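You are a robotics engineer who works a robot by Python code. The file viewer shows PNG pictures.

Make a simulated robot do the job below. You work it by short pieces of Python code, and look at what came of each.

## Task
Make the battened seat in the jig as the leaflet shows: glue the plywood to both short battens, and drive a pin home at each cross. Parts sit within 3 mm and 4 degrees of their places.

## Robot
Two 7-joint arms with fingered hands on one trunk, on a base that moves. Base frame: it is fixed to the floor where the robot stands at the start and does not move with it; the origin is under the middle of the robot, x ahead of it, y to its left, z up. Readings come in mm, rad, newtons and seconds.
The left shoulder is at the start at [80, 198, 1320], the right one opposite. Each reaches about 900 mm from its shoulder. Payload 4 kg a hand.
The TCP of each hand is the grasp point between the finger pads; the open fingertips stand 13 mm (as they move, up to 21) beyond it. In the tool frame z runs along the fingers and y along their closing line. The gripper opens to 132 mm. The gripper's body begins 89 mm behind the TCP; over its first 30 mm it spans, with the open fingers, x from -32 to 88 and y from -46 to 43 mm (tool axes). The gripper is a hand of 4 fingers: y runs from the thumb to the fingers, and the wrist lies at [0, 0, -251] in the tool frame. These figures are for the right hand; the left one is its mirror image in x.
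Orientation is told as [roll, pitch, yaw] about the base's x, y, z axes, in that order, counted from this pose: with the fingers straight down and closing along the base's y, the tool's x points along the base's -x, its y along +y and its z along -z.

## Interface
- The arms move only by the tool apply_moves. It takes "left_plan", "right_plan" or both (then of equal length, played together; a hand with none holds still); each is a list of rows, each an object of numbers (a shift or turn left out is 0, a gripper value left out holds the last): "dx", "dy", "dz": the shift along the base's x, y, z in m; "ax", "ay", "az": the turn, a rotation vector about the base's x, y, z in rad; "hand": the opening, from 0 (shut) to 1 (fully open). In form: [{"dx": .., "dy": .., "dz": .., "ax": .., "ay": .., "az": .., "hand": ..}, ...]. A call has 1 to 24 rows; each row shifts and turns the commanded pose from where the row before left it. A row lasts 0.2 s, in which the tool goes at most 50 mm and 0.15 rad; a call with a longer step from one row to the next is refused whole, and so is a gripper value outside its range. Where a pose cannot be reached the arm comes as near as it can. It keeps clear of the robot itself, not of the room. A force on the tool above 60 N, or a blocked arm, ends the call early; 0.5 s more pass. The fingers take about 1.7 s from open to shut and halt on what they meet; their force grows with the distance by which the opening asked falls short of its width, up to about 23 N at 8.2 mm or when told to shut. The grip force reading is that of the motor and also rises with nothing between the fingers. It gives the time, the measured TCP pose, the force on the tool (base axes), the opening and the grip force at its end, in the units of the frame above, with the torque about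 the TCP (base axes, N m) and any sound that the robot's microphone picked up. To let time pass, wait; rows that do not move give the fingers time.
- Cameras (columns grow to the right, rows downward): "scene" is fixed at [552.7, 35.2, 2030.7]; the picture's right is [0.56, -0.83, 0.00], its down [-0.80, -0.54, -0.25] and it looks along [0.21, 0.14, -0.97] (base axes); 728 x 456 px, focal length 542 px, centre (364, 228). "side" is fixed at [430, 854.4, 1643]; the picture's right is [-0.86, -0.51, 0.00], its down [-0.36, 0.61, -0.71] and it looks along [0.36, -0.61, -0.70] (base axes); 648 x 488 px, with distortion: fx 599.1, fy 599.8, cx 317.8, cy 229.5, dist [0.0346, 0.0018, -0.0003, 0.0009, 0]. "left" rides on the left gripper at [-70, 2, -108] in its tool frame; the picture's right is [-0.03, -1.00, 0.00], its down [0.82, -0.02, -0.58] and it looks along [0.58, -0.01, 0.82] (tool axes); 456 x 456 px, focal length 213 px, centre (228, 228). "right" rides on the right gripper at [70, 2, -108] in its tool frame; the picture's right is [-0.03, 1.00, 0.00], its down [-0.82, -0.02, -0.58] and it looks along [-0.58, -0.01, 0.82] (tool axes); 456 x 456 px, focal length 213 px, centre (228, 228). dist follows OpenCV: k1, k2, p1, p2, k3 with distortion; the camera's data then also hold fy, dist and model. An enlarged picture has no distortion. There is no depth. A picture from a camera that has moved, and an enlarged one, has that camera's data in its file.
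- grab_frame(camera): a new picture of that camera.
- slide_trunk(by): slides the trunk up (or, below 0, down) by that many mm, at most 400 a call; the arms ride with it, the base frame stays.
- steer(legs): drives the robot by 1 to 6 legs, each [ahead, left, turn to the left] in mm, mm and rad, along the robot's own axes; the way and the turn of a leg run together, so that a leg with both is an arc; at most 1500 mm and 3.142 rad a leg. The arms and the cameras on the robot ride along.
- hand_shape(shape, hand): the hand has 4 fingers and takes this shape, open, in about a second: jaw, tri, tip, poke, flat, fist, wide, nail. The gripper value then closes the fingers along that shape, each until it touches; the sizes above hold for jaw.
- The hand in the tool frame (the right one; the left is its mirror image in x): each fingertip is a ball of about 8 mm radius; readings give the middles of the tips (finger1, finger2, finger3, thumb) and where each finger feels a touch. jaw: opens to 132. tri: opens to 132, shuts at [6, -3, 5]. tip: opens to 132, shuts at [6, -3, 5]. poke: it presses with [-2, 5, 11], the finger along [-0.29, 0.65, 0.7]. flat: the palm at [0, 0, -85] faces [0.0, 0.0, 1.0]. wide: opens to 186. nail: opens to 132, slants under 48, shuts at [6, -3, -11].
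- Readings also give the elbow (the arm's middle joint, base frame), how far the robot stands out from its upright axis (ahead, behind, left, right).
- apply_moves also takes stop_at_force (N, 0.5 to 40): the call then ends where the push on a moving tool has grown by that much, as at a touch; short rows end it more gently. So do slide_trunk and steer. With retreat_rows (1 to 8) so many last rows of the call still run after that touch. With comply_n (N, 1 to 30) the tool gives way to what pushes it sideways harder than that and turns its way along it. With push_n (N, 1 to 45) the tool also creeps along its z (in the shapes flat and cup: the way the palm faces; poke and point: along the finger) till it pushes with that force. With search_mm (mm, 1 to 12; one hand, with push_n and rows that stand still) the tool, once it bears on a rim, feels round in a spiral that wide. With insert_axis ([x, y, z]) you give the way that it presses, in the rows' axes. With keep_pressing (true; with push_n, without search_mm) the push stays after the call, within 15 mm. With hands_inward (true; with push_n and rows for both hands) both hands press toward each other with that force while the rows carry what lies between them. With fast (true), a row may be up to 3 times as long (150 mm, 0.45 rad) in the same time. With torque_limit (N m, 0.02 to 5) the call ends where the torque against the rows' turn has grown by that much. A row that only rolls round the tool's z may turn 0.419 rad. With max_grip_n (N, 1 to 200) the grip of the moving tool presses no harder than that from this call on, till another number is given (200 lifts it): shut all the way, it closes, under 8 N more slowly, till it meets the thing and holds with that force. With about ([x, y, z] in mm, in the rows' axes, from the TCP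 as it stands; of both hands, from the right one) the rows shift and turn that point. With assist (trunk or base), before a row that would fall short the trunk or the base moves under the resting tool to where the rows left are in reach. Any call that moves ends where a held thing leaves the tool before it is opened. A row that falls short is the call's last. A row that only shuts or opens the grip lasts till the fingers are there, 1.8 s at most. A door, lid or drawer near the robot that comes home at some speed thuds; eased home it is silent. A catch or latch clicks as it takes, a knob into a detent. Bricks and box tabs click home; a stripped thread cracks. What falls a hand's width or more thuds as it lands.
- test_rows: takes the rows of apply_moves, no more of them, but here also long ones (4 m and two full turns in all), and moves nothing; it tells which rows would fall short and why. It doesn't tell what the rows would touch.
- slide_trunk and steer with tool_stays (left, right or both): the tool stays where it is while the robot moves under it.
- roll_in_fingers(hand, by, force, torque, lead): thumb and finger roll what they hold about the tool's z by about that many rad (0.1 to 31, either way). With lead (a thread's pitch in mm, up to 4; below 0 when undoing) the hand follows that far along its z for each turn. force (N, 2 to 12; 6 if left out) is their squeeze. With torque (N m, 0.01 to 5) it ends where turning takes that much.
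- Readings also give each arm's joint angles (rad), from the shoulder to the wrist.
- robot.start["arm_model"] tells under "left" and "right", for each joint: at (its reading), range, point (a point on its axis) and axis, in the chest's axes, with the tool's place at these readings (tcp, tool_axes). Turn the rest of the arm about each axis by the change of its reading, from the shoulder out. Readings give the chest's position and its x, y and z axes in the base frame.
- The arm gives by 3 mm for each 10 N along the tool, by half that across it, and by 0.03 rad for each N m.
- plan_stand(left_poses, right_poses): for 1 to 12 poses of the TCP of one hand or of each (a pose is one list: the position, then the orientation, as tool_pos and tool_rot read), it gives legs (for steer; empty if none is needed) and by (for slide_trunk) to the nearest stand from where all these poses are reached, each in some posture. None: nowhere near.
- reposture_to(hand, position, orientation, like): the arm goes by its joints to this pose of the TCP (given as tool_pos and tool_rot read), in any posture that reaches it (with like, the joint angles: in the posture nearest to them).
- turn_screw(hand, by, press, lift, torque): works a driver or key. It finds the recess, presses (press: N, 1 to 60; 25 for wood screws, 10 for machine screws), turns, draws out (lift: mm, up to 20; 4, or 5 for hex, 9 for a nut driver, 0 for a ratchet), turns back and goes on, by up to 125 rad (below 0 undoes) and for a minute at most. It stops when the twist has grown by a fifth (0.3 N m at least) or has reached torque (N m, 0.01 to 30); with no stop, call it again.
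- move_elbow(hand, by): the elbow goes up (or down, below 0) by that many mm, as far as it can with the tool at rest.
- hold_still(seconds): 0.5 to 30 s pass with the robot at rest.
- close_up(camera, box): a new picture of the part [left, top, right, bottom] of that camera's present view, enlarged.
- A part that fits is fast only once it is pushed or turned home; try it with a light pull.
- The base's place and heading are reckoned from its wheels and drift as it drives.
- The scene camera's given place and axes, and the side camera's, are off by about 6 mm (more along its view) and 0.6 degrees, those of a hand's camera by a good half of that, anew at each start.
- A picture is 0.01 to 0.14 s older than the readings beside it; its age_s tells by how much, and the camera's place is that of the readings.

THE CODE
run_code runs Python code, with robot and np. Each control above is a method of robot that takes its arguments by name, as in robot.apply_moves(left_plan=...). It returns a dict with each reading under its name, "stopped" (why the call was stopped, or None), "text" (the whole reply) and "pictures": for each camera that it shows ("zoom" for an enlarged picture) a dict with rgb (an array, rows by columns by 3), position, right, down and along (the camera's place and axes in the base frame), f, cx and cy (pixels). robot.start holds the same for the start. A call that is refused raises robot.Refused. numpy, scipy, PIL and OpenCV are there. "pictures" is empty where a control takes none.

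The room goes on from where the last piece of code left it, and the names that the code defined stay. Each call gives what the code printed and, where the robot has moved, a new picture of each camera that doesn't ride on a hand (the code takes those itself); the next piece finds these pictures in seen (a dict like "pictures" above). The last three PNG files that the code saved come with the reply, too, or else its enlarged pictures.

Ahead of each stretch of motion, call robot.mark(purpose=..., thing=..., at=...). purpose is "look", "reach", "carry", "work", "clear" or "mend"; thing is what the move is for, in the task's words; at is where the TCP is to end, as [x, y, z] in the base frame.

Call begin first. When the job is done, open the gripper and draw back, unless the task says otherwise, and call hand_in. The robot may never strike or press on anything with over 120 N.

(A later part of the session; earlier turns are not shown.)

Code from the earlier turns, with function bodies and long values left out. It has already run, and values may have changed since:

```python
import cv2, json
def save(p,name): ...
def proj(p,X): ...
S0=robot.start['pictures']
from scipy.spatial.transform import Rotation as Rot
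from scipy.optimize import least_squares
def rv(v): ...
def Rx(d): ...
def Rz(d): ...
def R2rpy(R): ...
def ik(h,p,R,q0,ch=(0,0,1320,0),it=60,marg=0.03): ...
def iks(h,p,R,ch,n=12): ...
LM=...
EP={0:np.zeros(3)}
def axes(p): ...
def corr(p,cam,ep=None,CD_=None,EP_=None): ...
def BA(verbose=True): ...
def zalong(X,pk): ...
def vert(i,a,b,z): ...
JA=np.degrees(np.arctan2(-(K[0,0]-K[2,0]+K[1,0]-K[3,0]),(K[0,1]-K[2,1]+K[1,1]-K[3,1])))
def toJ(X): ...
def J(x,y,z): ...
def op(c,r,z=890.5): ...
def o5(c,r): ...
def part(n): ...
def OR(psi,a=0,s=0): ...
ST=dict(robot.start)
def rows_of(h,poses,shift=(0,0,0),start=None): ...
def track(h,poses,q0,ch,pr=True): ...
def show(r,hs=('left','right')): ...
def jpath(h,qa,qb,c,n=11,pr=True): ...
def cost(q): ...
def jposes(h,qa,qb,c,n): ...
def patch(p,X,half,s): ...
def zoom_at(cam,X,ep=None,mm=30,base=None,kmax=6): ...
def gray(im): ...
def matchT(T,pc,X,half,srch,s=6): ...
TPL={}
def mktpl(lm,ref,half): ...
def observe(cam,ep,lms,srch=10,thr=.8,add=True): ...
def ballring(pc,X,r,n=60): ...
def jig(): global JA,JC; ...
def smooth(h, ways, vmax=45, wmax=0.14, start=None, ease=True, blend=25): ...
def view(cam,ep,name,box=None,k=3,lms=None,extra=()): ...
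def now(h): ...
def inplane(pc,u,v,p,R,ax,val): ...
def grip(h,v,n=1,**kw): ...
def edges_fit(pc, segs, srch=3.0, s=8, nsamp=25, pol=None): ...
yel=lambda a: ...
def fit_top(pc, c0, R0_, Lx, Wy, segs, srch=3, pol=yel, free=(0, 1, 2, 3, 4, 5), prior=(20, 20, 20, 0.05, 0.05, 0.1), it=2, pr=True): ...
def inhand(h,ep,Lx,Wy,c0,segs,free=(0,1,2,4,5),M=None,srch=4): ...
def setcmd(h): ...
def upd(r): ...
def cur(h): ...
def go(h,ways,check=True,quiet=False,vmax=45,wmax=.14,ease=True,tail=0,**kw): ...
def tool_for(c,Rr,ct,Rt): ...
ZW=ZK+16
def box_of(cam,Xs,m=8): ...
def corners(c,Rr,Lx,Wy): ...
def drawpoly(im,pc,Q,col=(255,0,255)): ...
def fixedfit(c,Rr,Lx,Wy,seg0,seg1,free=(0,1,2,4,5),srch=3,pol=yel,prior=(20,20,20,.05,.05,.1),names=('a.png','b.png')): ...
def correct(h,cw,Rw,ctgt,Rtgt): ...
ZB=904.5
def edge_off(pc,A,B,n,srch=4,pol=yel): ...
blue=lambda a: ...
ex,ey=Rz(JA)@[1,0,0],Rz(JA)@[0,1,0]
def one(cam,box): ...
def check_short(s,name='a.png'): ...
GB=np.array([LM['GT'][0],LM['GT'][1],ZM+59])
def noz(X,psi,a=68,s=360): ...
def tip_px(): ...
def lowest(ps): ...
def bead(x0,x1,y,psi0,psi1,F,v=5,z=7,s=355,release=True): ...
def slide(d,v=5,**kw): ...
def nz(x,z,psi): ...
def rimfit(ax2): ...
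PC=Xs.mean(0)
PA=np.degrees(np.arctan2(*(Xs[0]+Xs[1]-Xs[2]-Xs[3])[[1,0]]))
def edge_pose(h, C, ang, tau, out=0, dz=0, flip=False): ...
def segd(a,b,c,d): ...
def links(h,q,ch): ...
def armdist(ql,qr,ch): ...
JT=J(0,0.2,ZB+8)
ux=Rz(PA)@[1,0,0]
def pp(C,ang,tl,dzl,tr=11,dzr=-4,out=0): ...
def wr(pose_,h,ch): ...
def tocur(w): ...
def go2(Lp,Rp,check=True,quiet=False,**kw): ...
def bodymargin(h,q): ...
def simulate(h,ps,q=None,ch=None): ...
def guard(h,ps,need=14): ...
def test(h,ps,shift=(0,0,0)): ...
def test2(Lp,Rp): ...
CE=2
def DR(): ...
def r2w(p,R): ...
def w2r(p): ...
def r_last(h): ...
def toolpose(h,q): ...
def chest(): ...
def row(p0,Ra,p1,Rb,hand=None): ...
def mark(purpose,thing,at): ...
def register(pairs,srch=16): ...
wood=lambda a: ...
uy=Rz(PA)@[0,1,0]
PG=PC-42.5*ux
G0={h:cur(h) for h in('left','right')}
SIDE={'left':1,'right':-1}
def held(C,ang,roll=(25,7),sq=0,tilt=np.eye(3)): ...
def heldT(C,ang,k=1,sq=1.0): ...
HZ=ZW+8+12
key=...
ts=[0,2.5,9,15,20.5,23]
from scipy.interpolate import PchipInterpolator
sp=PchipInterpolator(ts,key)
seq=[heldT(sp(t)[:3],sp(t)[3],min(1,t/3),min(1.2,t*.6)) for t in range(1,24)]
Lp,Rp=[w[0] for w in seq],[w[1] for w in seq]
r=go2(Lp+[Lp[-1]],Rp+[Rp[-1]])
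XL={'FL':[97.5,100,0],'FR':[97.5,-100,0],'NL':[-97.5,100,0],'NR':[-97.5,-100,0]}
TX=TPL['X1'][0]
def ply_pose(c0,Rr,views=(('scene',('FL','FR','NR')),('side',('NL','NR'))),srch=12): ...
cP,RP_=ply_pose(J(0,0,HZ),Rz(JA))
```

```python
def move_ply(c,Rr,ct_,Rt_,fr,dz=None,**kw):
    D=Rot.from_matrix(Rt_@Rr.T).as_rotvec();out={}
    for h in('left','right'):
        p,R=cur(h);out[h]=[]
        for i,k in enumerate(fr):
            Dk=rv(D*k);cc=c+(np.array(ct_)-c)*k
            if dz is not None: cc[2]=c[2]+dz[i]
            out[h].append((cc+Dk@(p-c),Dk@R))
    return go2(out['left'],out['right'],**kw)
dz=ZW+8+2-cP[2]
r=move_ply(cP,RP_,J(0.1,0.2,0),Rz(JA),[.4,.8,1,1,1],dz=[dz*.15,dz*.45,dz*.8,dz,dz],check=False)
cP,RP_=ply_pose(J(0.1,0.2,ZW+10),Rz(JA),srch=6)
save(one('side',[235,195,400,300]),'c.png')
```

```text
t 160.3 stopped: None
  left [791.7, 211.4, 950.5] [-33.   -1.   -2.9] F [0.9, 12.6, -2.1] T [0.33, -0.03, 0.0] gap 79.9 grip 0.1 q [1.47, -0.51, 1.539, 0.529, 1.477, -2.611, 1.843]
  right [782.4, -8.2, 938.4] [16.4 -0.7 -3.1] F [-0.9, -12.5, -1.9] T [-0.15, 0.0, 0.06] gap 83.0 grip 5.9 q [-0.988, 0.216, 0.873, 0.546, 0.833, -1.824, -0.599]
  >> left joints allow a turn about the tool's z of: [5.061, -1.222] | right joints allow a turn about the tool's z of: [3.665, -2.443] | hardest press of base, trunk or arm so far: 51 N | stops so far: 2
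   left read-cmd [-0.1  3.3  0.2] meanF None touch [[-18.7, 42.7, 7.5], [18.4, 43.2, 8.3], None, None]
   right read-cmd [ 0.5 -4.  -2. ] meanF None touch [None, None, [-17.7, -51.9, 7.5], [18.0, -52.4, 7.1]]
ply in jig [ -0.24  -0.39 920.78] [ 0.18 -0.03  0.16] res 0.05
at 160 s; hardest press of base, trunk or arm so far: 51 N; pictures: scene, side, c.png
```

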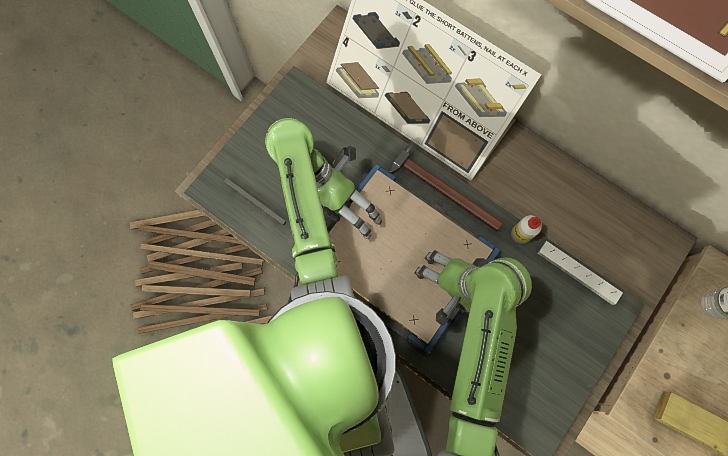

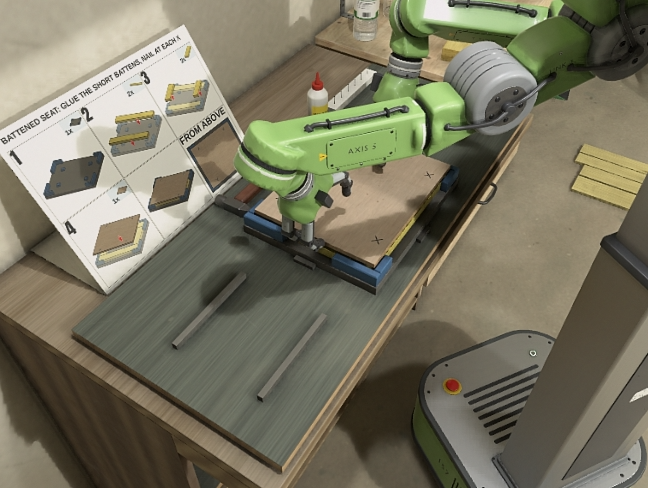

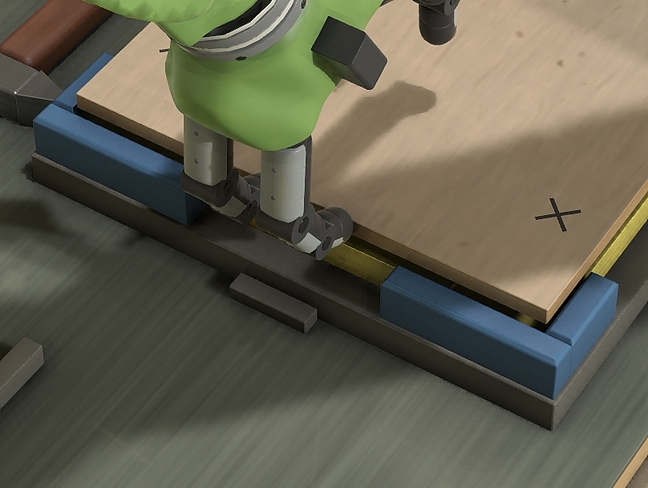

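```python
r=move_ply(cP,RP_,J(0.1,0.2,0),Rz(JA),[.6,1,1,1,1,1,1,1],dz=[-1,-3,-5,-7,-8.5,-9.5,-9.5,-9.5],check=False)
cP,RP_=ply_pose(J(0.1,0.2,ZB+8),Rz(JA),srch=6)
save(one('side',[235,195,400,300]),'c.png')
```

```text
t 162.4 stopped: None
  left [791.3, 214.3, 943.7] [-33.1  -1.2  -3.3] F [-0.3, 12.9, 1.8] T [0.45, -0.04, 0.03] gap 78.3 grip 0.1 q [1.468, -0.48, 1.492, 0.534, 1.457, -2.588, 1.812]
  right [783.0, -7.8, 930.1] [16.  -0.8 -3.2] F [-1.3, -12.7, -0.2] T [-0.3, 0.03, 0.02] gap 81.1 grip 2.0 q [-0.99, 0.23, 0.846, 0.539, 0.817, -1.801, -0.613]
  >> left joints allow a turn about the tool's z of: [5.061, -1.396] | right joints allow a turn about the tool's z of: [3.665, -2.443] | hardest press of base, trunk or arm so far: 51 N | stops so far: 2
   left read-cmd [-1.2  5.5  3.3] meanF [0.86, 14.12, 1.54] touch [[-18.1, 41.4, 8.4], [17.5, 41.8, 7.9], None, None]
   right read-cmd [ 1.1 -4.2 -1.1] meanF [-1.56, -14.26, 0.74] touch [None, None, [-17.7, -50.8, 6.2], [18.7, -51.9, 6.4]]
ply in jig [  0.39  -0.52 914.05] [ 0.14 -0.01 -0.03] res 0.04
at 162 s; hardest press of base, trunk or arm so far: 51 N; pictures: scene, side, c.png
```

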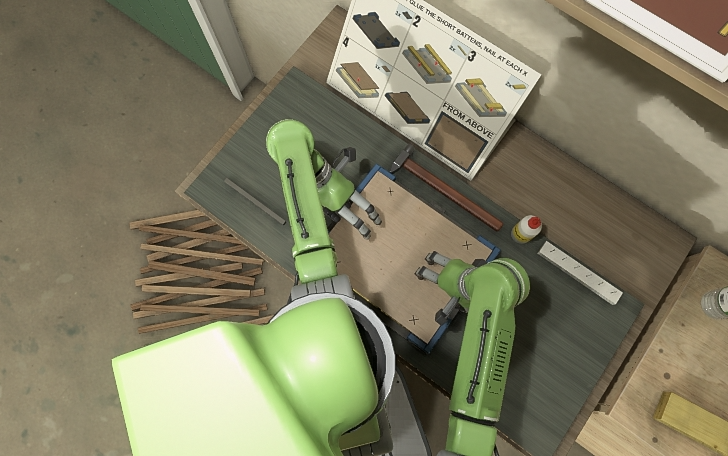

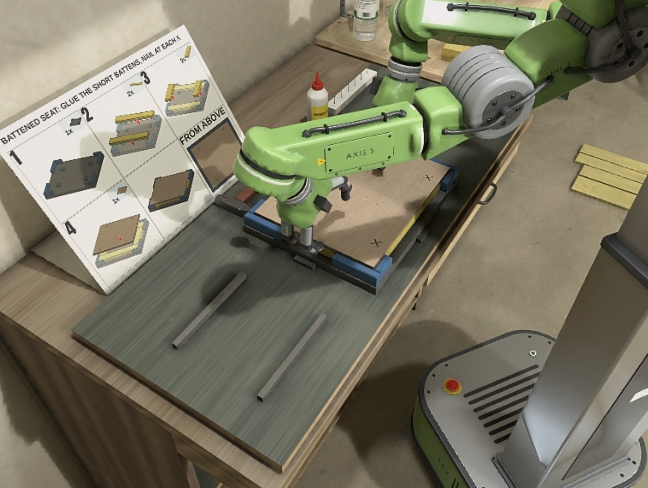

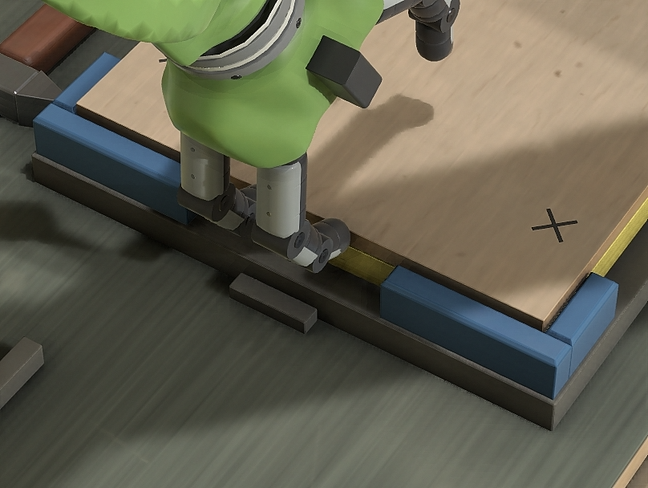

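```python
pl,Rl=cur('left');pr_,Rr_=cur('right')
mark('clear','plywood',pl+20*ey)
r=go2([(pl+d*ey+[0,0,z],Rl) for d,z in((4,.5),(9,1),(14,1.5),(18,2),(20,4))],[(pr_-d*ey+[0,0,z],Rr_) for d,z in((4,.3),(9,.6),(14,1),(19,1.5),(22,4))],check=False)
cP,RP_=ply_pose(J(0.1,0.2,ZB+8),Rz(JA),srch=6)
print(r['left_fingertips'],r['right_fingertips'])
for h in('left','right'):
    p,R=cur(h);print([toJ(p+R@np.array(t)).round(1) for t in r[h+'_fingertips']])
save(one('side',[235,195,400,300]),'c.png')
```

```text
t 164.0 stopped: stopped in row 5 (right hand): the held thing left the tool; the commanded pose is now the measured one
  left [791.4, 227.5, 943.7] [-34.1  -1.2  -3.4] F [-0.4, -0.1, 0.7] T [0.02, 0.02, 0.0] gap 78.7 grip 0.0 q [1.497, -0.405, 1.47, 0.464, 1.475, -2.613, 1.801]
  right [784.1, -22.3, 933.4] [17.  -1.1 -3.3] F [-0.1, 0.0, 0.9] T [-0.03, -0.01, 0.02] gap 79.4 grip 0.0 q [-0.956, 0.185, 0.881, 0.565, 0.84, -1.817, -0.632]
  >> left joints allow a turn about the tool's z of: [5.061, -1.396] | right joints allow a turn about the tool's z of: [3.665, -2.443] | hardest press of base, trunk or arm so far: 51 N | stops so far: 2 | stopped in row 5 (right hand): the held thing left the tool; the commanded pose is now the measured one
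   left read-cmd [-0.2  0.3  0.6] meanF None touch None
   right read-cmd [ 1.  -0.9 -0.2] meanF None touch None
ply in jig [  0.19   0.6  913.3 ] [ 0.14  0.06 -0.04] res 0.04
[[-17.1, 46.6, 5.7], [18.4, 46.5, 6.4], [18.0, -47.2, 5.0], [-18.9, -48.0, 5.8]] [[17.9, 48.2, 5.2], [-18.1, 47.1, 5.5], [-17.5, -48.3, 5.5], [17.1, -47.9, 6.1]]
[array([ 17.6, 166.1, 912.6]), array([-17.9, 166.1, 911.3]), array([-19.8,  89.3, 965.1]), array([ 17.1,  87.7, 965.7])]
[array([-15.7, -70. , 942.3]), array([ 20.3, -71.4, 942.5]), array([  19.1, -162.6,  914.6]), array([ -15.5, -161.6,  913.4])]
at 164 s; hardest press of base, trunk or arm so far: 51 N; pictures: scene, side, c.png
```

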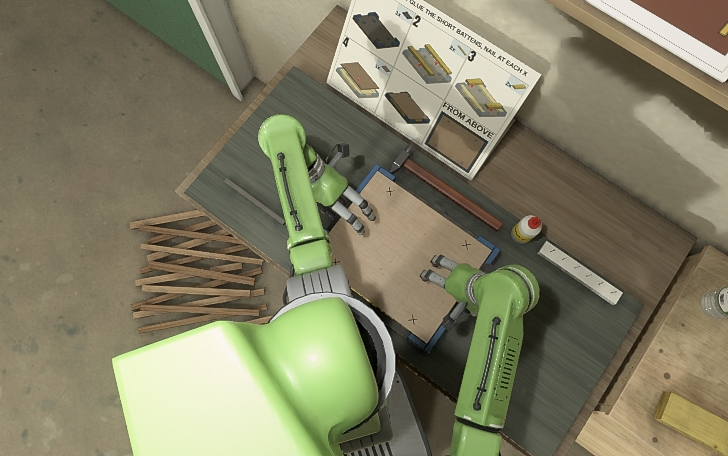

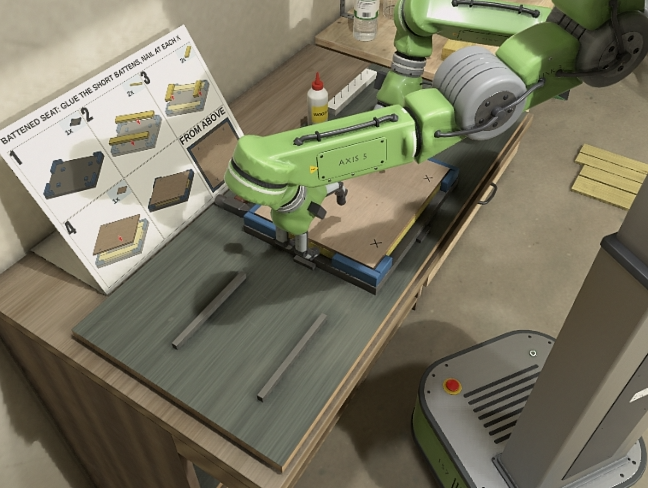

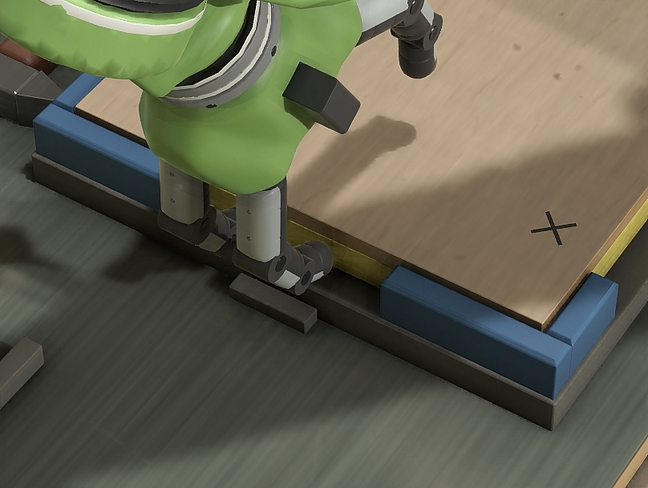

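```python
ZP=913.2
pl,Rl=cur('left');pr_,Rr_=cur('right')
dl=J(0,129,ZP+8)-J(0,166.1,912);dr=J(0,-130,ZP+8)-J(1.8,-162.1,914)
mark('work','plywood (press the glue joint)',pl+dl)
Lp=smooth('left',[(pl+[0,0,dl[2]+9],Rl),(pl+dl+[0,0,9],Rl),(pl+dl+[0,0,3],Rl)],vmax=18);Rp=smooth('right',[(pr_+[0,0,dr[2]+9],Rr_),(pr_+dr+[0,0,9],Rr_),(pr_+dr+[0,0,3],Rr_)],vmax=18)
r=go2(Lp,Rp,quiet=True)
assert not r['stopped'],r['stopped']
zs=(0,-3,-6,-8,-9,-9,-9,-9,-9,-9,-9)
r=go2([(pl+dl+[0,0,z],Rl) for z in zs],[(pr_+dr+[0,0,z],Rr_) for z in zs],stop_at_force=25)
cP,RP_=ply_pose(J(0.1,0.2,ZB+8),Rz(JA),srch=6)
save(one('side',[235,195,400,300]),'c.png')
```

```text
t 168.4 stopped: None
  left [790.8, 191.1, 952.4] [-33.1  -1.6  -3.3] F [-1.4, -3.6, 19.0] T [0.47, 0.14, 0.05] gap 77.6 grip 0.1 q [1.429, -0.567, 1.548, 0.592, 1.496, -2.609, 1.88]
  right [782.5, 9.3, 942.7] [16.2 -1.3 -3.3] F [-1.0, 1.0, 17.0] T [-0.75, 0.3, -0.05] gap 81.4 grip 0.1 q [-1.025, 0.262, 0.88, 0.48, 0.801, -1.787, -0.581]
  >> left joints allow a turn about the tool's z of: [5.061, -1.222] | right joints allow a turn about the tool's z of: [3.665, -2.443] | hardest press of base, trunk or arm so far: 51 N | stops so far: 2
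   left read-cmd [0.8 0.9 9.1] meanF [-0.9, -1.69, 16.38] touch [[-13.9, 48.4, 14.9], [22.5, 45.8, 15.1], None, None]
   right read-cmd [-0.2 -1.5 10.9] meanF [-0.65, -0.47, 15.54] touch [None, None, [-14.0, -50.8, 14.2], [22.5, -52.1, 13.1]]
ply in jig [  0.24   0.66 913.15] [ 0.13  0.04 -0.03] res 0.04
at 168 s; hardest press of base, trunk or arm so far: 51 N; pictures: scene, side, c.png
```

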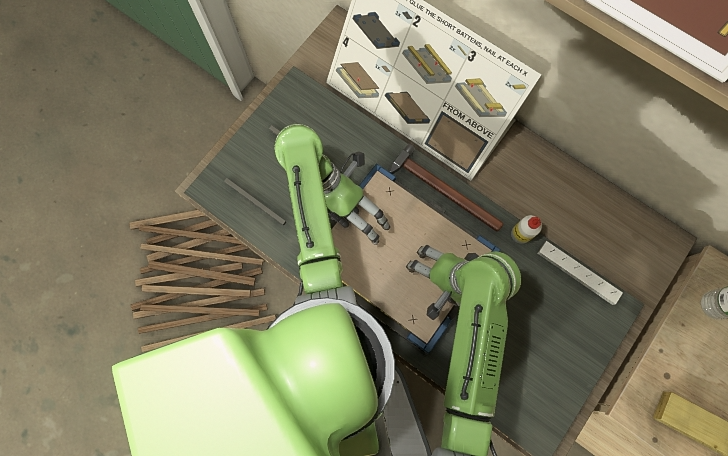

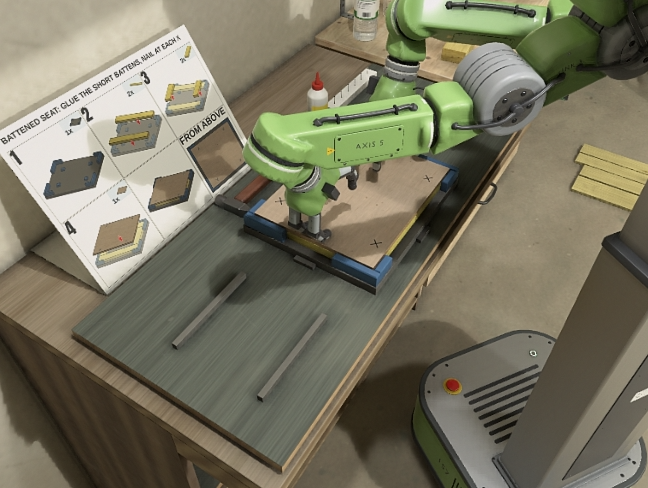

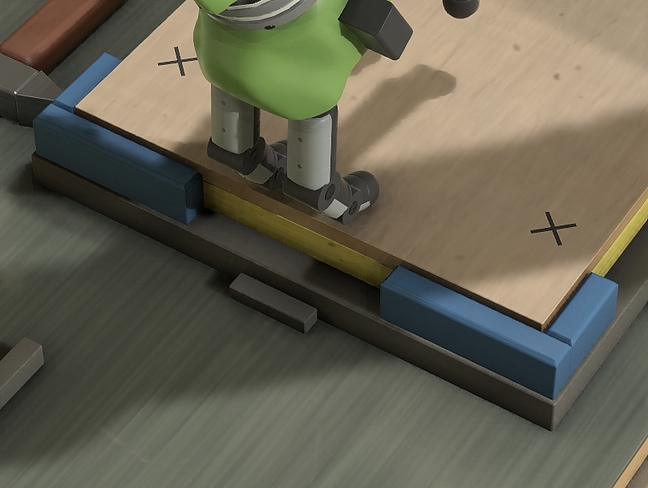

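```python
XW={k:cP+RP_@np.array(v) for k,v in XL.items()};print({k:v.round(1) for k,v in XW.items()})
print([LM['N%d'%i].round(1) for i in range(6)],LM['H0'].round(1))
def strike_R(fdeg,camtail=True):
    f=Rz(fdeg)@[1,0,0];h=Rz(fdeg-90)@[1,0,0];xt=h if camtail else -h
    return np.array([xt,np.cross(f,xt),f]).T
def strike(pin,fdeg,L=100,camtail=True,dz=0): return (np.array(pin)+[0,0,42+dz]-L*(Rz(fdeg-90)@[1,0,0]),strike_R(fdeg,camtail))
for ch in [(330,0,1408,0)]:
  for ct_ in(True,False):
    q0_,_,_=ik('left',[975,125,890],OR(-92 if ct_ else 88),[-.1,.3,.6,.7,.7,-2,1.2 if ct_ else -2],ch);print('pick',ct_,q0_.round(2))
    for n,fd in(('FL',-25),('NL',-35),('NR',-90),('FR',-70)):
        S=iks('left',*strike(XW[n],fd,100,ct_),ch,10);S=sorted(S,key=lambda q:abs(q[2]-.5))
        print(n,[(q.round(2).tolist(),round(bodymargin('left',q))) for q in S if q[5]<0][:1],[(q.round(2).tolist()) for q in S if q[5]>0][:1])
ch=(330,0,1408,0)
ways=[([979,-165,960],OR(30,58,180)),([979,-165,895],OR(30,58,180)),([979,-165,960],OR(30,58,180))]+[(XW[n]+[0,0,15],OR(ps,58,180)) for n,ps in(('FL',55),('FR',60),('NL',80),('NR',90))]
q0_,_,_=ik('right',*ways[0],[0,-.4,.9,1,1,-.8,.8],ch);q,_=track('right',ways,q0_,ch);print(bodymargin('right',q))
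```

```text
{'FL': array([888.2, 195.5, 913.3]), 'FR': array([880.3,  -4.3, 912.9]), 'NL': array([693.4, 203.2, 913.5]), 'NR': array([685.5,   3.4, 913. ])}
[array([ 979.5, -165.2,  901.2]), array([ 977.7, -194. ,  901.1]), array([ 976.3, -224.9,  901.5]), array([ 975.3, -255.3,  901.1]), array([ 974.2, -284. ,  901.3]), array([ 972.7, -314.8,  901.5])] [ 978.4 -163.9  885.5]
pick True [-0.13  0.78  0.17  0.47  0.52 -1.71  0.61]
FL [([0.59, 0.0, 0.25, 0.99, 2.11, -1.24, 1.54], 104)] [[0.59, 0.24, -0.25, 1.3, -1.74, 1.23, -2.25]]
NL [([1.04, -0.24, 0.2, 1.33, 2.22, -2.02, 1.96], 88)] []
NR [([0.15, 0.02, 0.5, 0.62, 2.23, -2.12, 1.87], 119)] []
FR [] []
pick False [-0.13  0.78  0.18  0.46  0.52 -1.71 -2.53]
FL [([0.59, -0.13, 0.62, 0.66, 2.16, -1.26, -1.7], 86)] []
NL [([1.04, -0.13, -0.05, 1.48, 2.22, -2.02, -1.16], 98)] [[1.04, -0.25, 0.21, 1.32, -2.27, 2.02, 0.61]]
NR [([0.15, 0.15, 0.14, 0.93, 2.25, -2.12, -1.19], 140)] [[0.15, 0.03, 0.46, 0.66, -2.36, 2.12, 0.43]]
FR [] []
[ 979 -165  960] [ 0.19 -0.25  0.9   0.9   1.08 -1.01  0.81] err 0.0/0.0 elb [ 495. -215. 1134.]
[ 979 -165  895] [ 0.19 -0.13  0.71  0.8   1.17 -0.87  0.58] err 0.0/0.0 elb [ 507. -217. 1121.]
[ 979 -165  960] [ 0.19 -0.25  0.9   0.9   1.08 -1.01  0.8 ] err 0.0/0.0 elb [ 495. -215. 1134.]
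[888. 195. 928.] [-0.55 -0.08  0.79  0.73  0.85 -0.67  0.93] err 0.0/0.0 elb [ 512. -135. 1137.]
[880.  -4. 928.] [-0.03 -0.31  0.85  0.95  1.32 -1.25  0.58] err 0.0/0.0 elb [ 473. -197. 1123.]
[693. 203. 928.] [-0.66 -0.52  0.91  1.1   1.14 -0.98  0.71] err 0.0/0.0 elb [ 418. -191. 1121.]
[685.   3. 928.] [ 0.04 -0.68  0.98  1.16  1.61 -1.88  0.49] err 0.0/0.0 elb [ 386. -198. 1128.]
14.142681086356433
at 168 s; hardest press of base, trunk or arm so far: 51 N; pictures: none, as the robot has not moved
```

```python
pl,Rl=cur('left');pr_,Rr_=cur('right')
mark('clear','plywood',pr_+[0,-20,70])
Lp=smooth('left',[(pl+[0,3,25],Rl,None,15),(pl+[15,85,55],Rx(20)@Rl)],vmax=30);Rp=smooth('right',[(pr_+[0,0,25],Rr_,None,15),(pr_+[25,-45,70],Rr_,0.3)],vmax=25)
r=go2(Lp,Rp)
bx,by,bh=ST['robot x, y, heading'];tgt=np.array(w2r([345,10,0]))
# check the right arm through the turn
p,R=cur('right');q=np.array(ST['right_joint angles']);c0=np.array(chest());mm=[]
for k in np.linspace(0,1,12):
    q,e1,e2=ik('right',p,R,q,c0+(np.array([348,10,c0[2],0])-c0)*k);mm.append((round(bodymargin('right',q)),round(e1,1)))
print(mm,q.round(2))
assert min(m for m,e in mm)>20 and not r['stopped']
th=-EP[CE][2]-bh;d=rv([0,0,-bh])[:2,:2]@(tgt[:2]-[bx,by])
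V=np.array([[np.sin(th),-(1-np.cos(th))],[1-np.cos(th),np.sin(th)]])/th;leg=np.linalg.solve(V,d)
mark('reach','pin',p)
r=show(robot.steer(legs=[[float(leg[0]),float(leg[1]),float(th)]],tool_stays='right'));print(r['robot x, y, heading'],r['chest position'])
save(robot.grab_frame(camera='right')['pictures']['right'],'b.png')
```

```text
t 170.2 stopped: None
  left [805.4, 275.9, 999.8] [-14.2   0.   -3.6] F [0.4, 0.9, 1.2] T [0.0, 0.0, -0.01] gap 83.1 grip 0.0 q [1.419, -0.517, 1.602, 0.717, 1.255, -2.613, 1.862]
  right [807.1, -35.3, 1002.5] [16.9 -1.1 -3.2] F [-0.7, 0.7, -0.5] T [0.03, -0.01, 0.0] gap 38.2 grip 0.1 q [-0.918, 0.264, 1.021, 0.456, 0.925, -1.977, -0.56]
  >> left joints allow a turn about the tool's z of: [5.061, -1.222] | right joints allow a turn about the tool's z of: [3.665, -2.618] | hardest press of base, trunk or arm so far: 51 N | stops so far: 2
   left read-cmd [-0.   0.8  1.5] meanF None touch None
   right read-cmd [-0.4 -0.9  0.7] meanF None touch None
[(134, np.float64(0.0)), (128, np.float64(0.0)), (121, np.float64(0.0)), (113, np.float64(0.0)), (104, np.float64(0.0)), (94, np.float64(0.0)), (84, np.float64(0.0)), (74, np.float64(0.0)), (63, np.float64(0.0)), (53, np.float64(0.0)), (43, np.float64(0.0)), (34, np.float64(0.0))] [-0.22 -0.5   1.51  0.84  1.04 -2.16 -0.49]
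t 175.8 stopped: None
  left [514.6, 543.1, 999.6] [-14.2  -0.1  33.5] F [1.1, 0.0, 1.6] T [-0.01, 0.01, -0.01] gap 83.1 grip 0.1 q [1.419, -0.51, 1.597, 0.714, 1.253, -2.609, 1.861]
  right [807.2, -28.9, 1000.8] [17.  -1.1 -2.6] F [-1.3, -0.6, -0.7] T [-0.02, -0.02, 0.03] gap 39.9 grip 0.1 q [-0.211, -0.515, 1.524, 0.827, 1.031, -2.145, -0.506]
  >> hardest press of base, trunk or arm so far: 51 N | stops so far: 2
[341.9, 13.2, 0.009] [345.4, 11.7, 1401.8]
at 176 s; hardest press of base, trunk or arm so far: 51 N; pictures: scene, side, b.png
```

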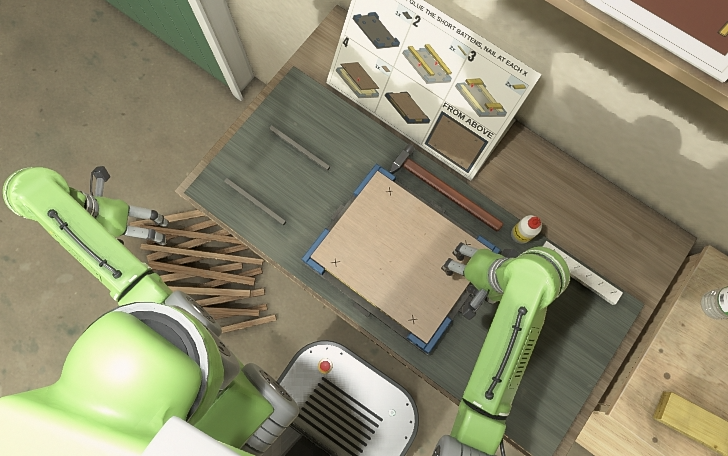

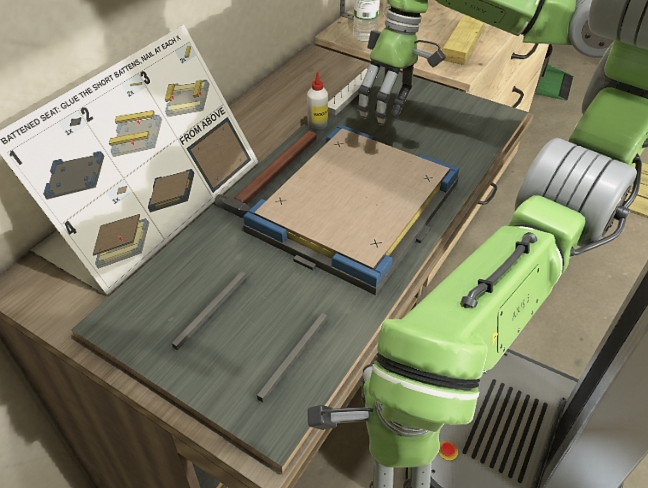

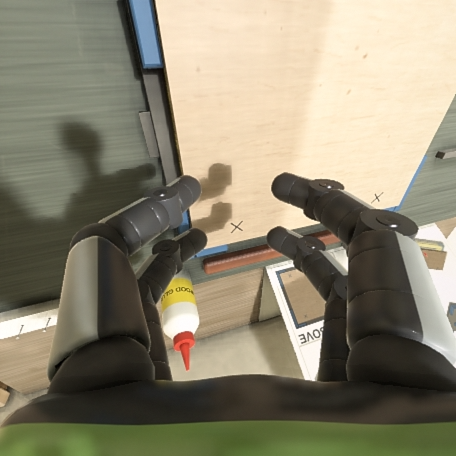

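```python
cP,RP_=ply_pose(cP,RP_,views=(('scene',('FL','NL','NR')),('side',('FL','FR','NL','NR'))),srch=5)
ZP=cP[2]
for k,v in XL.items(): XW[k]=cP+RP_@np.array(v);LM[k]=XW[k];TPL[k]=TPL['X1']
EP[3]=EP[2].copy();CE=3
register([('right',['FR','FL'])])
mark('reach','pin',[979,-165,895])
r=show(robot.hand_shape(shape='tip',hand='right'),('right',));print(r['right_fingertips'])
setcmd('right');setcmd('left')
save(cv2.resize(robot.grab_frame(camera='right')['pictures']['right']['rgb'],None,fx=2,fy=2),'b.png');save(one('side',[330,0,480,130]),'a.png')
```

```text
ply in jig [  0.14   0.59 913.5 ] [ 0.1  -0.07 -0.05] res 0.13
right FR 0.99 [3.4 5.6 0. ]
right FL 0.98 [2.3 6.6 0. ]
drift [-2.8 -3.3] 0.09 res [ 0.2 -0.5 -0.2  0.5 -0.4]
t 176.7 stopped: None
  right [807.2, -29.0, 1000.9] [17.  -1.1 -2.6] F [-0.2, 0.1, -0.5] T [-0.01, 0.02, -0.03] gap 124.8 grip 0.0 q [-0.211, -0.515, 1.524, 0.827, 1.03, -2.145, -0.506]
  >> hardest press of base, trunk or arm so far: 51 N | stops so far: 2
[[18.8, 72.9, 5.4], [-18.7, 72.4, 6.3], [-18.1, -73.2, 6.2], [17.2, -73.5, 5.7]]
at 177 s; hardest press of base, trunk or arm so far: 51 N; pictures: scene, side, b.png, a.png
```

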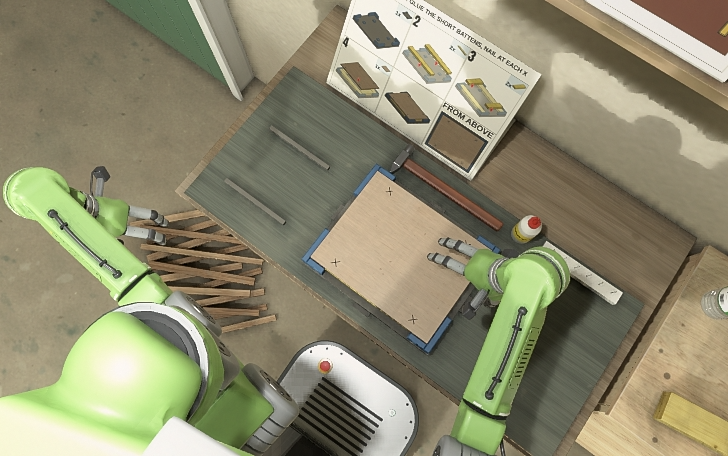

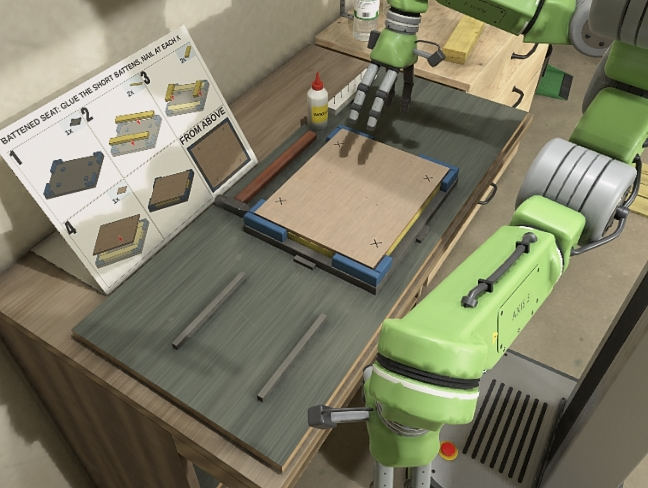

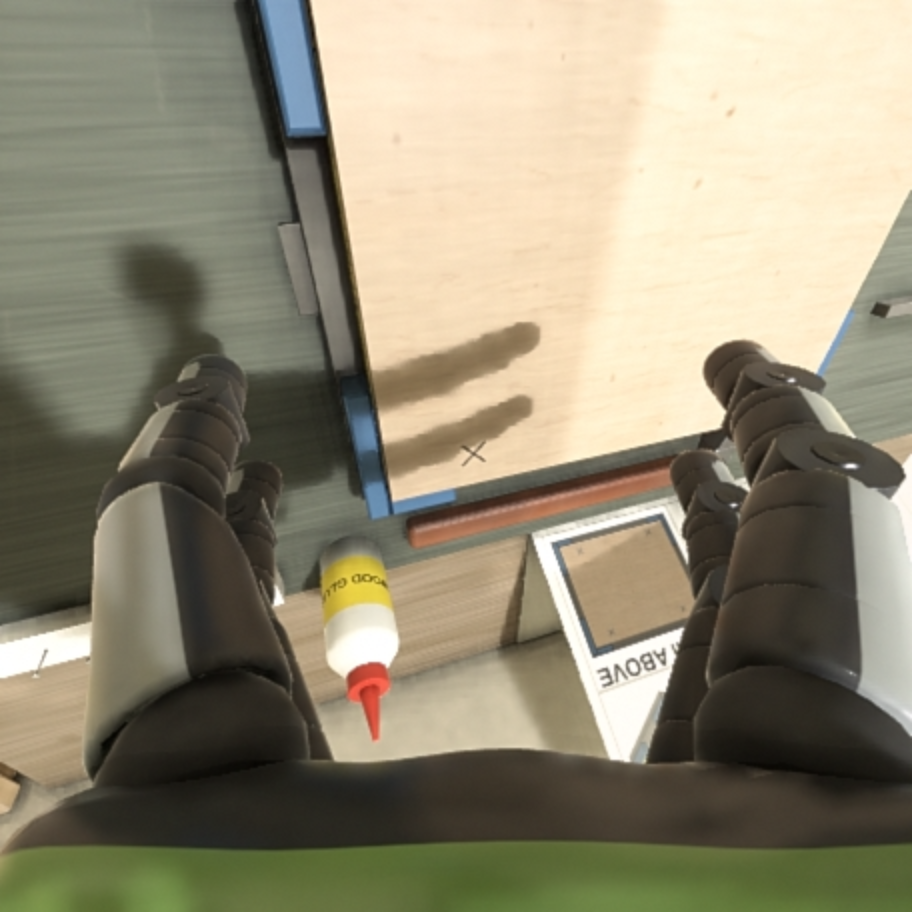

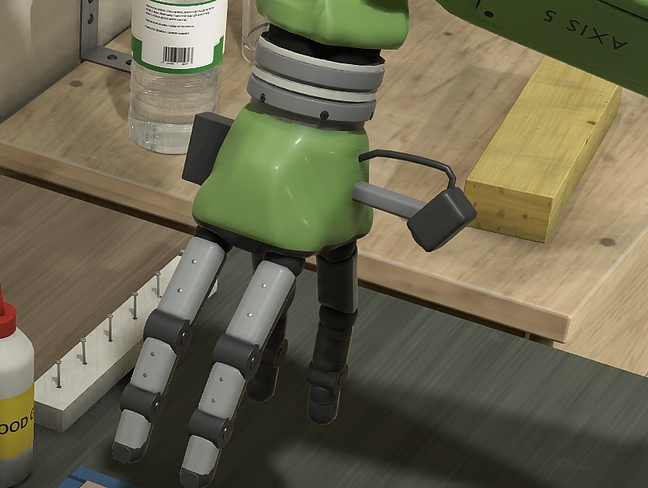

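```python
p,R=cur('right')
r=go('right',[([880,-180,985],OR(0,15,0),0.10)],vmax=22,tail=2);print(r['right_fingertips'])
save(cv2.resize(robot.grab_frame(camera='right')['pictures']['right']['rgb'],None,fx=2,fy=2),'b.png');save(one('side',[320,0,470,130]),'a.png')
```

```text
t 179.5 stopped: None
  right [883.9, -179.3, 984.7] [ -0.1 -14.8  -0.1] F [0.2, -0.4, -0.8] T [0.01, 0.0, 0.02] gap 14.7 grip 0.1 q [-0.016, -0.405, 1.323, 0.932, 0.623, -1.939, -0.918]
  >> right joints allow a turn about the tool's z of: [4.014, -2.094] | hardest press of base, trunk or arm so far: 51 N | stops so far: 2
  cmd [ 880. -180.  985.] read-cmd [ 1.5 -2.5 -0.3] cam-cmd [-0.3 -0.8  1.2] [-0.22  0.09 -0.09] meanF [0.18, -0.11, -0.07]
[[17.8, 9.5, 4.6], [-18.1, 9.8, 3.8], [-17.8, -10.8, 4.3], [17.2, -15.7, 4.2]]
at 179 s; hardest press of base, trunk or arm so far: 51 N; pictures: scene, side, b.png, a.png
```

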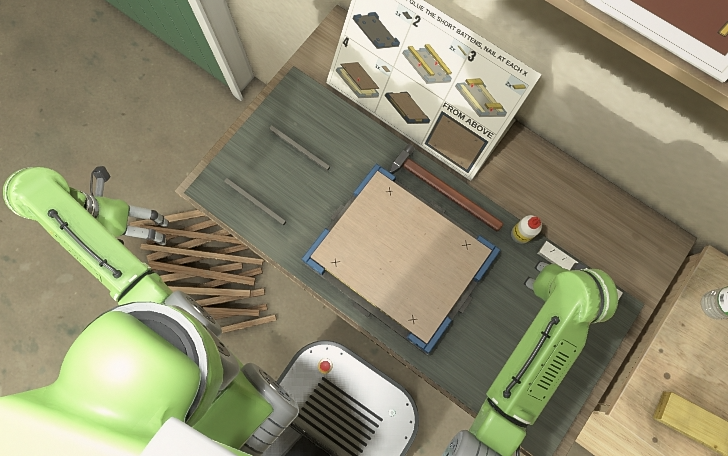

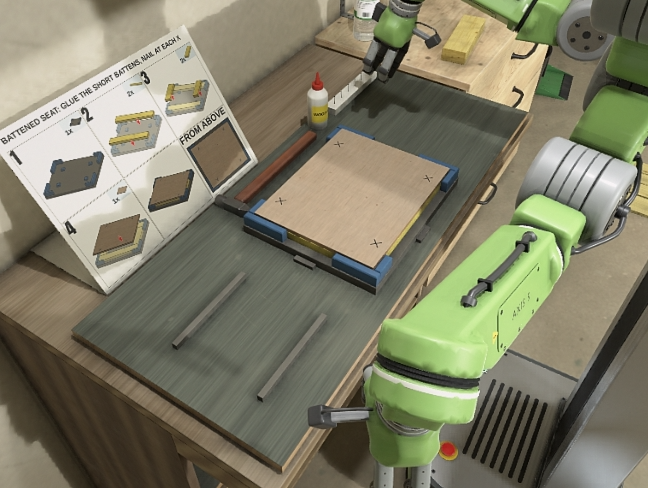

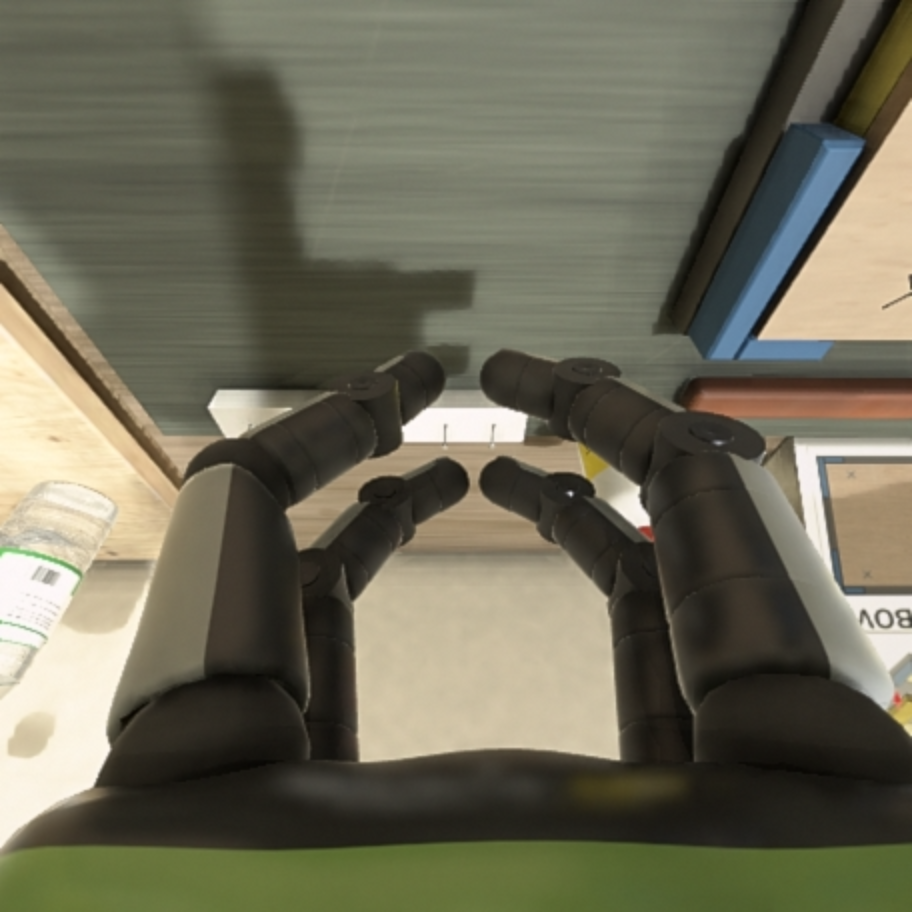

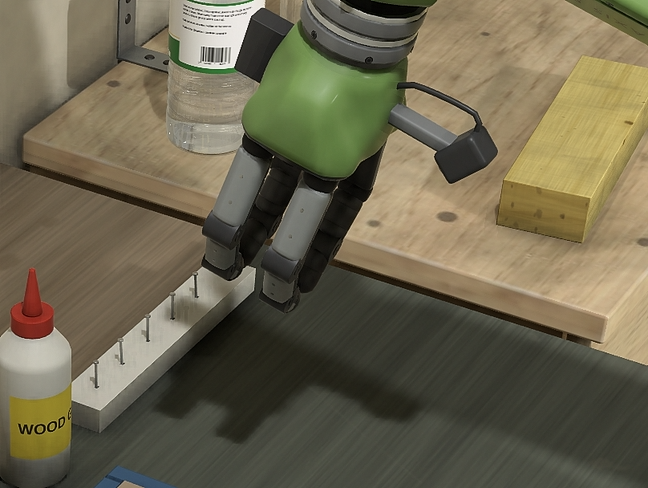

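```python
PT=np.array([18,-3,5.]);Rn=OR(-2.2,10,0)
def pinch_pose(X,R=None): R=Rn if R is None else R;return (np.array(X)-R@PT,R)
print([LM['H%d'%i].round(1) for i in range(6)])
def hover_pin(i,dz=20):
    X=LM['N%d'%i]*.6+LM['H%d'%i]*.4;return pinch_pose(X+[0,0,dz])
w=hover_pin(5)
mark('reach','pin',w[0]-[0,0,20])
r=go('right',[(w[0]+[-10,10,28],Rn,0.125),w+(None,20)],vmax=35,tail=1);print(r['right_fingertips'])
Zh=one('right',[165,130,305,270]);pc=corr(Zh,'right',CE);im=cv2.resize(Zh['rgb'],None,fx=2,fy=2,interpolation=cv2.INTER_CUBIC)
for l in('N5','H5','N4','H4'): u=proj(pc,LM[l])*2;print(l,u.round());cv2.circle(im,tuple(np.round(u).astype(int).tolist()),3,(255,0,255),1)
save(im,'a.png');Zs=one('side',[345,45,405,95]);save(Zs,'b.png')
```

```text
[array([ 978.4, -163.9,  885.5]), array([ 977.3, -193.8,  885.5]), array([ 976.2, -223.9,  885.5]), array([ 974.8, -253.8,  885.5]), array([ 973.7, -283.4,  885.5]), array([ 972.3, -313.5,  885.5])]
t 181.5 stopped: None
  right [992.8, -310.8, 922.3] [ 0.2 -9.9 -2.1] F [-0.2, -0.1, 0.6] T [0.0, 0.01, -0.01] gap 15.7 grip 0.1 q [0.237, 0.396, 0.723, 0.445, 0.541, -1.667, -1.265]
  >> right joints allow a turn about the tool's z of: [4.363, -1.745] | hardest press of base, trunk or arm so far: 51 N | stops so far: 2
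  cmd [ 989.5 -311.9  923.2] read-cmd [ 1.1 -1.9 -0.9] cam-cmd [ 1.6 -0.6  2. ] [0.14 0.12 0.15] meanF None
[[18.0, 16.6, 6.3], [-18.1, 14.9, 5.8], [-18.1, -16.3, 4.8], [17.7, -16.4, 5.2]]
N5 [422. 276.]
H5 [432. 189.]
N4 [752. 267.]
H4 [730. 181.]
at 181 s; hardest press of base, trunk or arm so far: 51 N; pictures: scene, side, a.png, b.png
```

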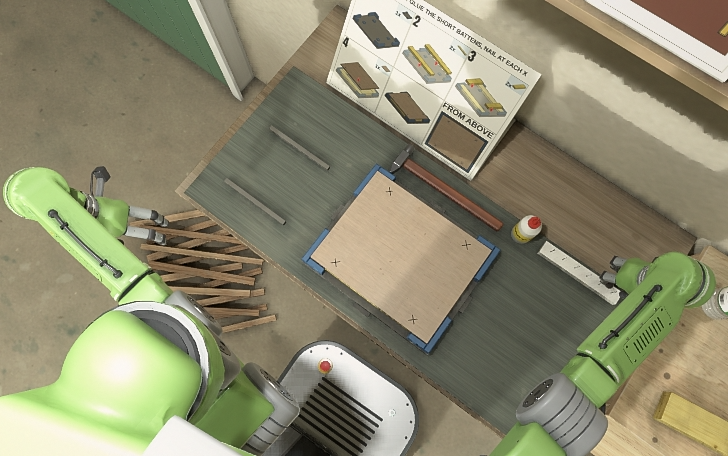

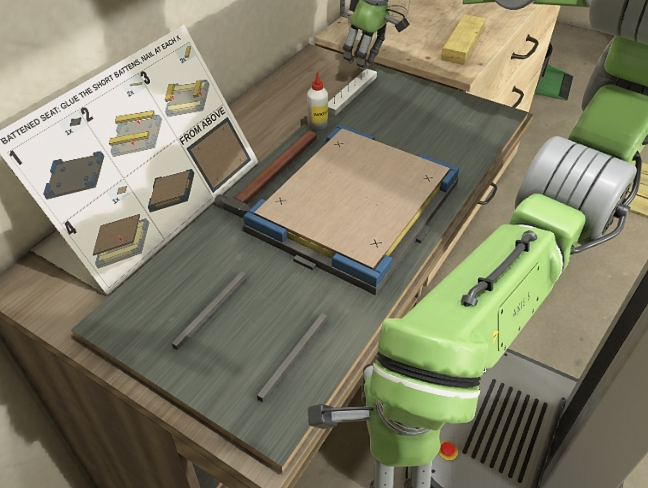

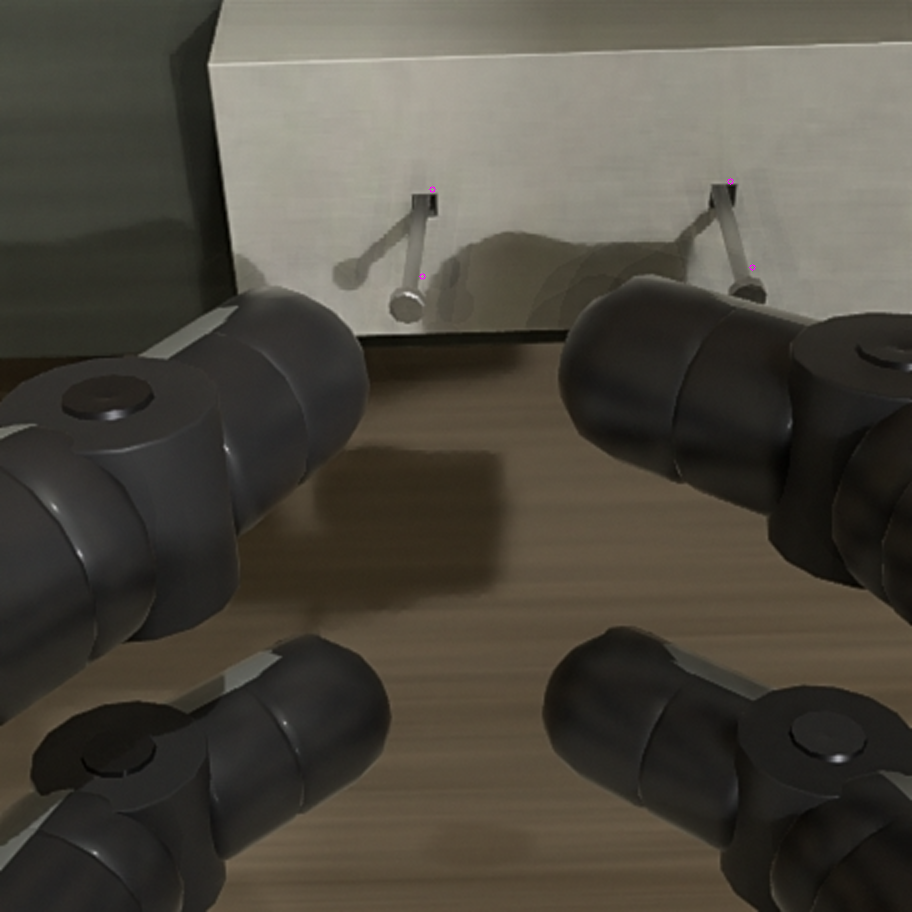

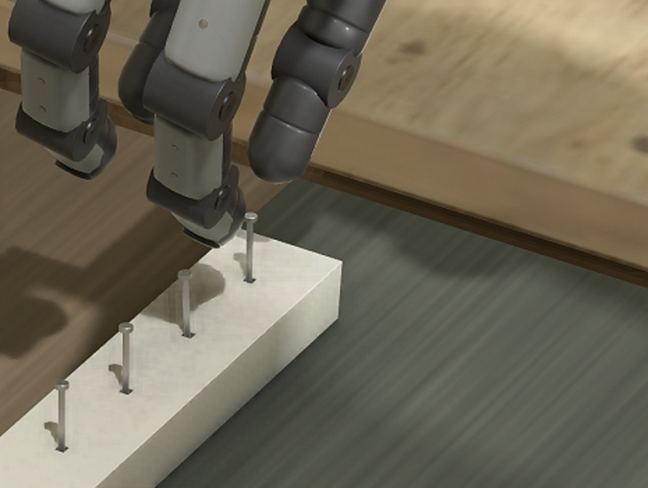

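```python
p,R=cur('right');p=p+[0.4,-2.6,0]
r=go('right',[(p-[0,0,14],R)],vmax=8,quiet=True)
r=go('right',[(p-[0,0,24],R)],vmax=2,stop_at_force=2.5);print(r.get('right_touch'))
p,R=cur('right');print('ball z',(p+R@[18,0,5])[2])
Zh=one('right',[175,130,295,250]);save(cv2.resize(Zh['rgb'],None,fx=2,fy=2,interpolation=cv2.INTER_CUBIC),'a.png');Zs=one('side',[345,50,405,100]);save(Zs,'b.png')
```

```text
t 183.9 stopped: stopped in row 5 (right hand): the force on the tool changed by as much as was asked; the commanded pose now lies on the row's line, as far along as the tool got
  right [993.7, -313.6, 904.2] [  0.1 -10.   -2.1] F [-1.1, 0.1, 0.5] T [0.01, 0.01, 0.0] gap 16.1 grip 0.1 q [0.243, 0.424, 0.656, 0.433, 0.515, -1.6, -1.3]
  >> right joints allow a turn about the tool's z of: [4.363, -1.745] | hardest press of base, trunk or arm so far: 51 N | stops so far: 2 | stopped in row 5 (right hand): the force on the tool changed by as much as was asked; the commanded pose now lies on the row's line, as far along as the tool got
  cmd [ 991.1 -315.5  904.7] read-cmd [ 0.5 -1.2 -0.5] cam-cmd [-0.5  1.2  0.5] [-0.   -0.01  0.01] meanF None
[[16.3, 32.4, -0.9], None, None, None]
ball z 896.6309950639657
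at 184 s; hardest press of base, trunk or arm so far: 51 N; pictures: scene, side, a.png, b.png
```

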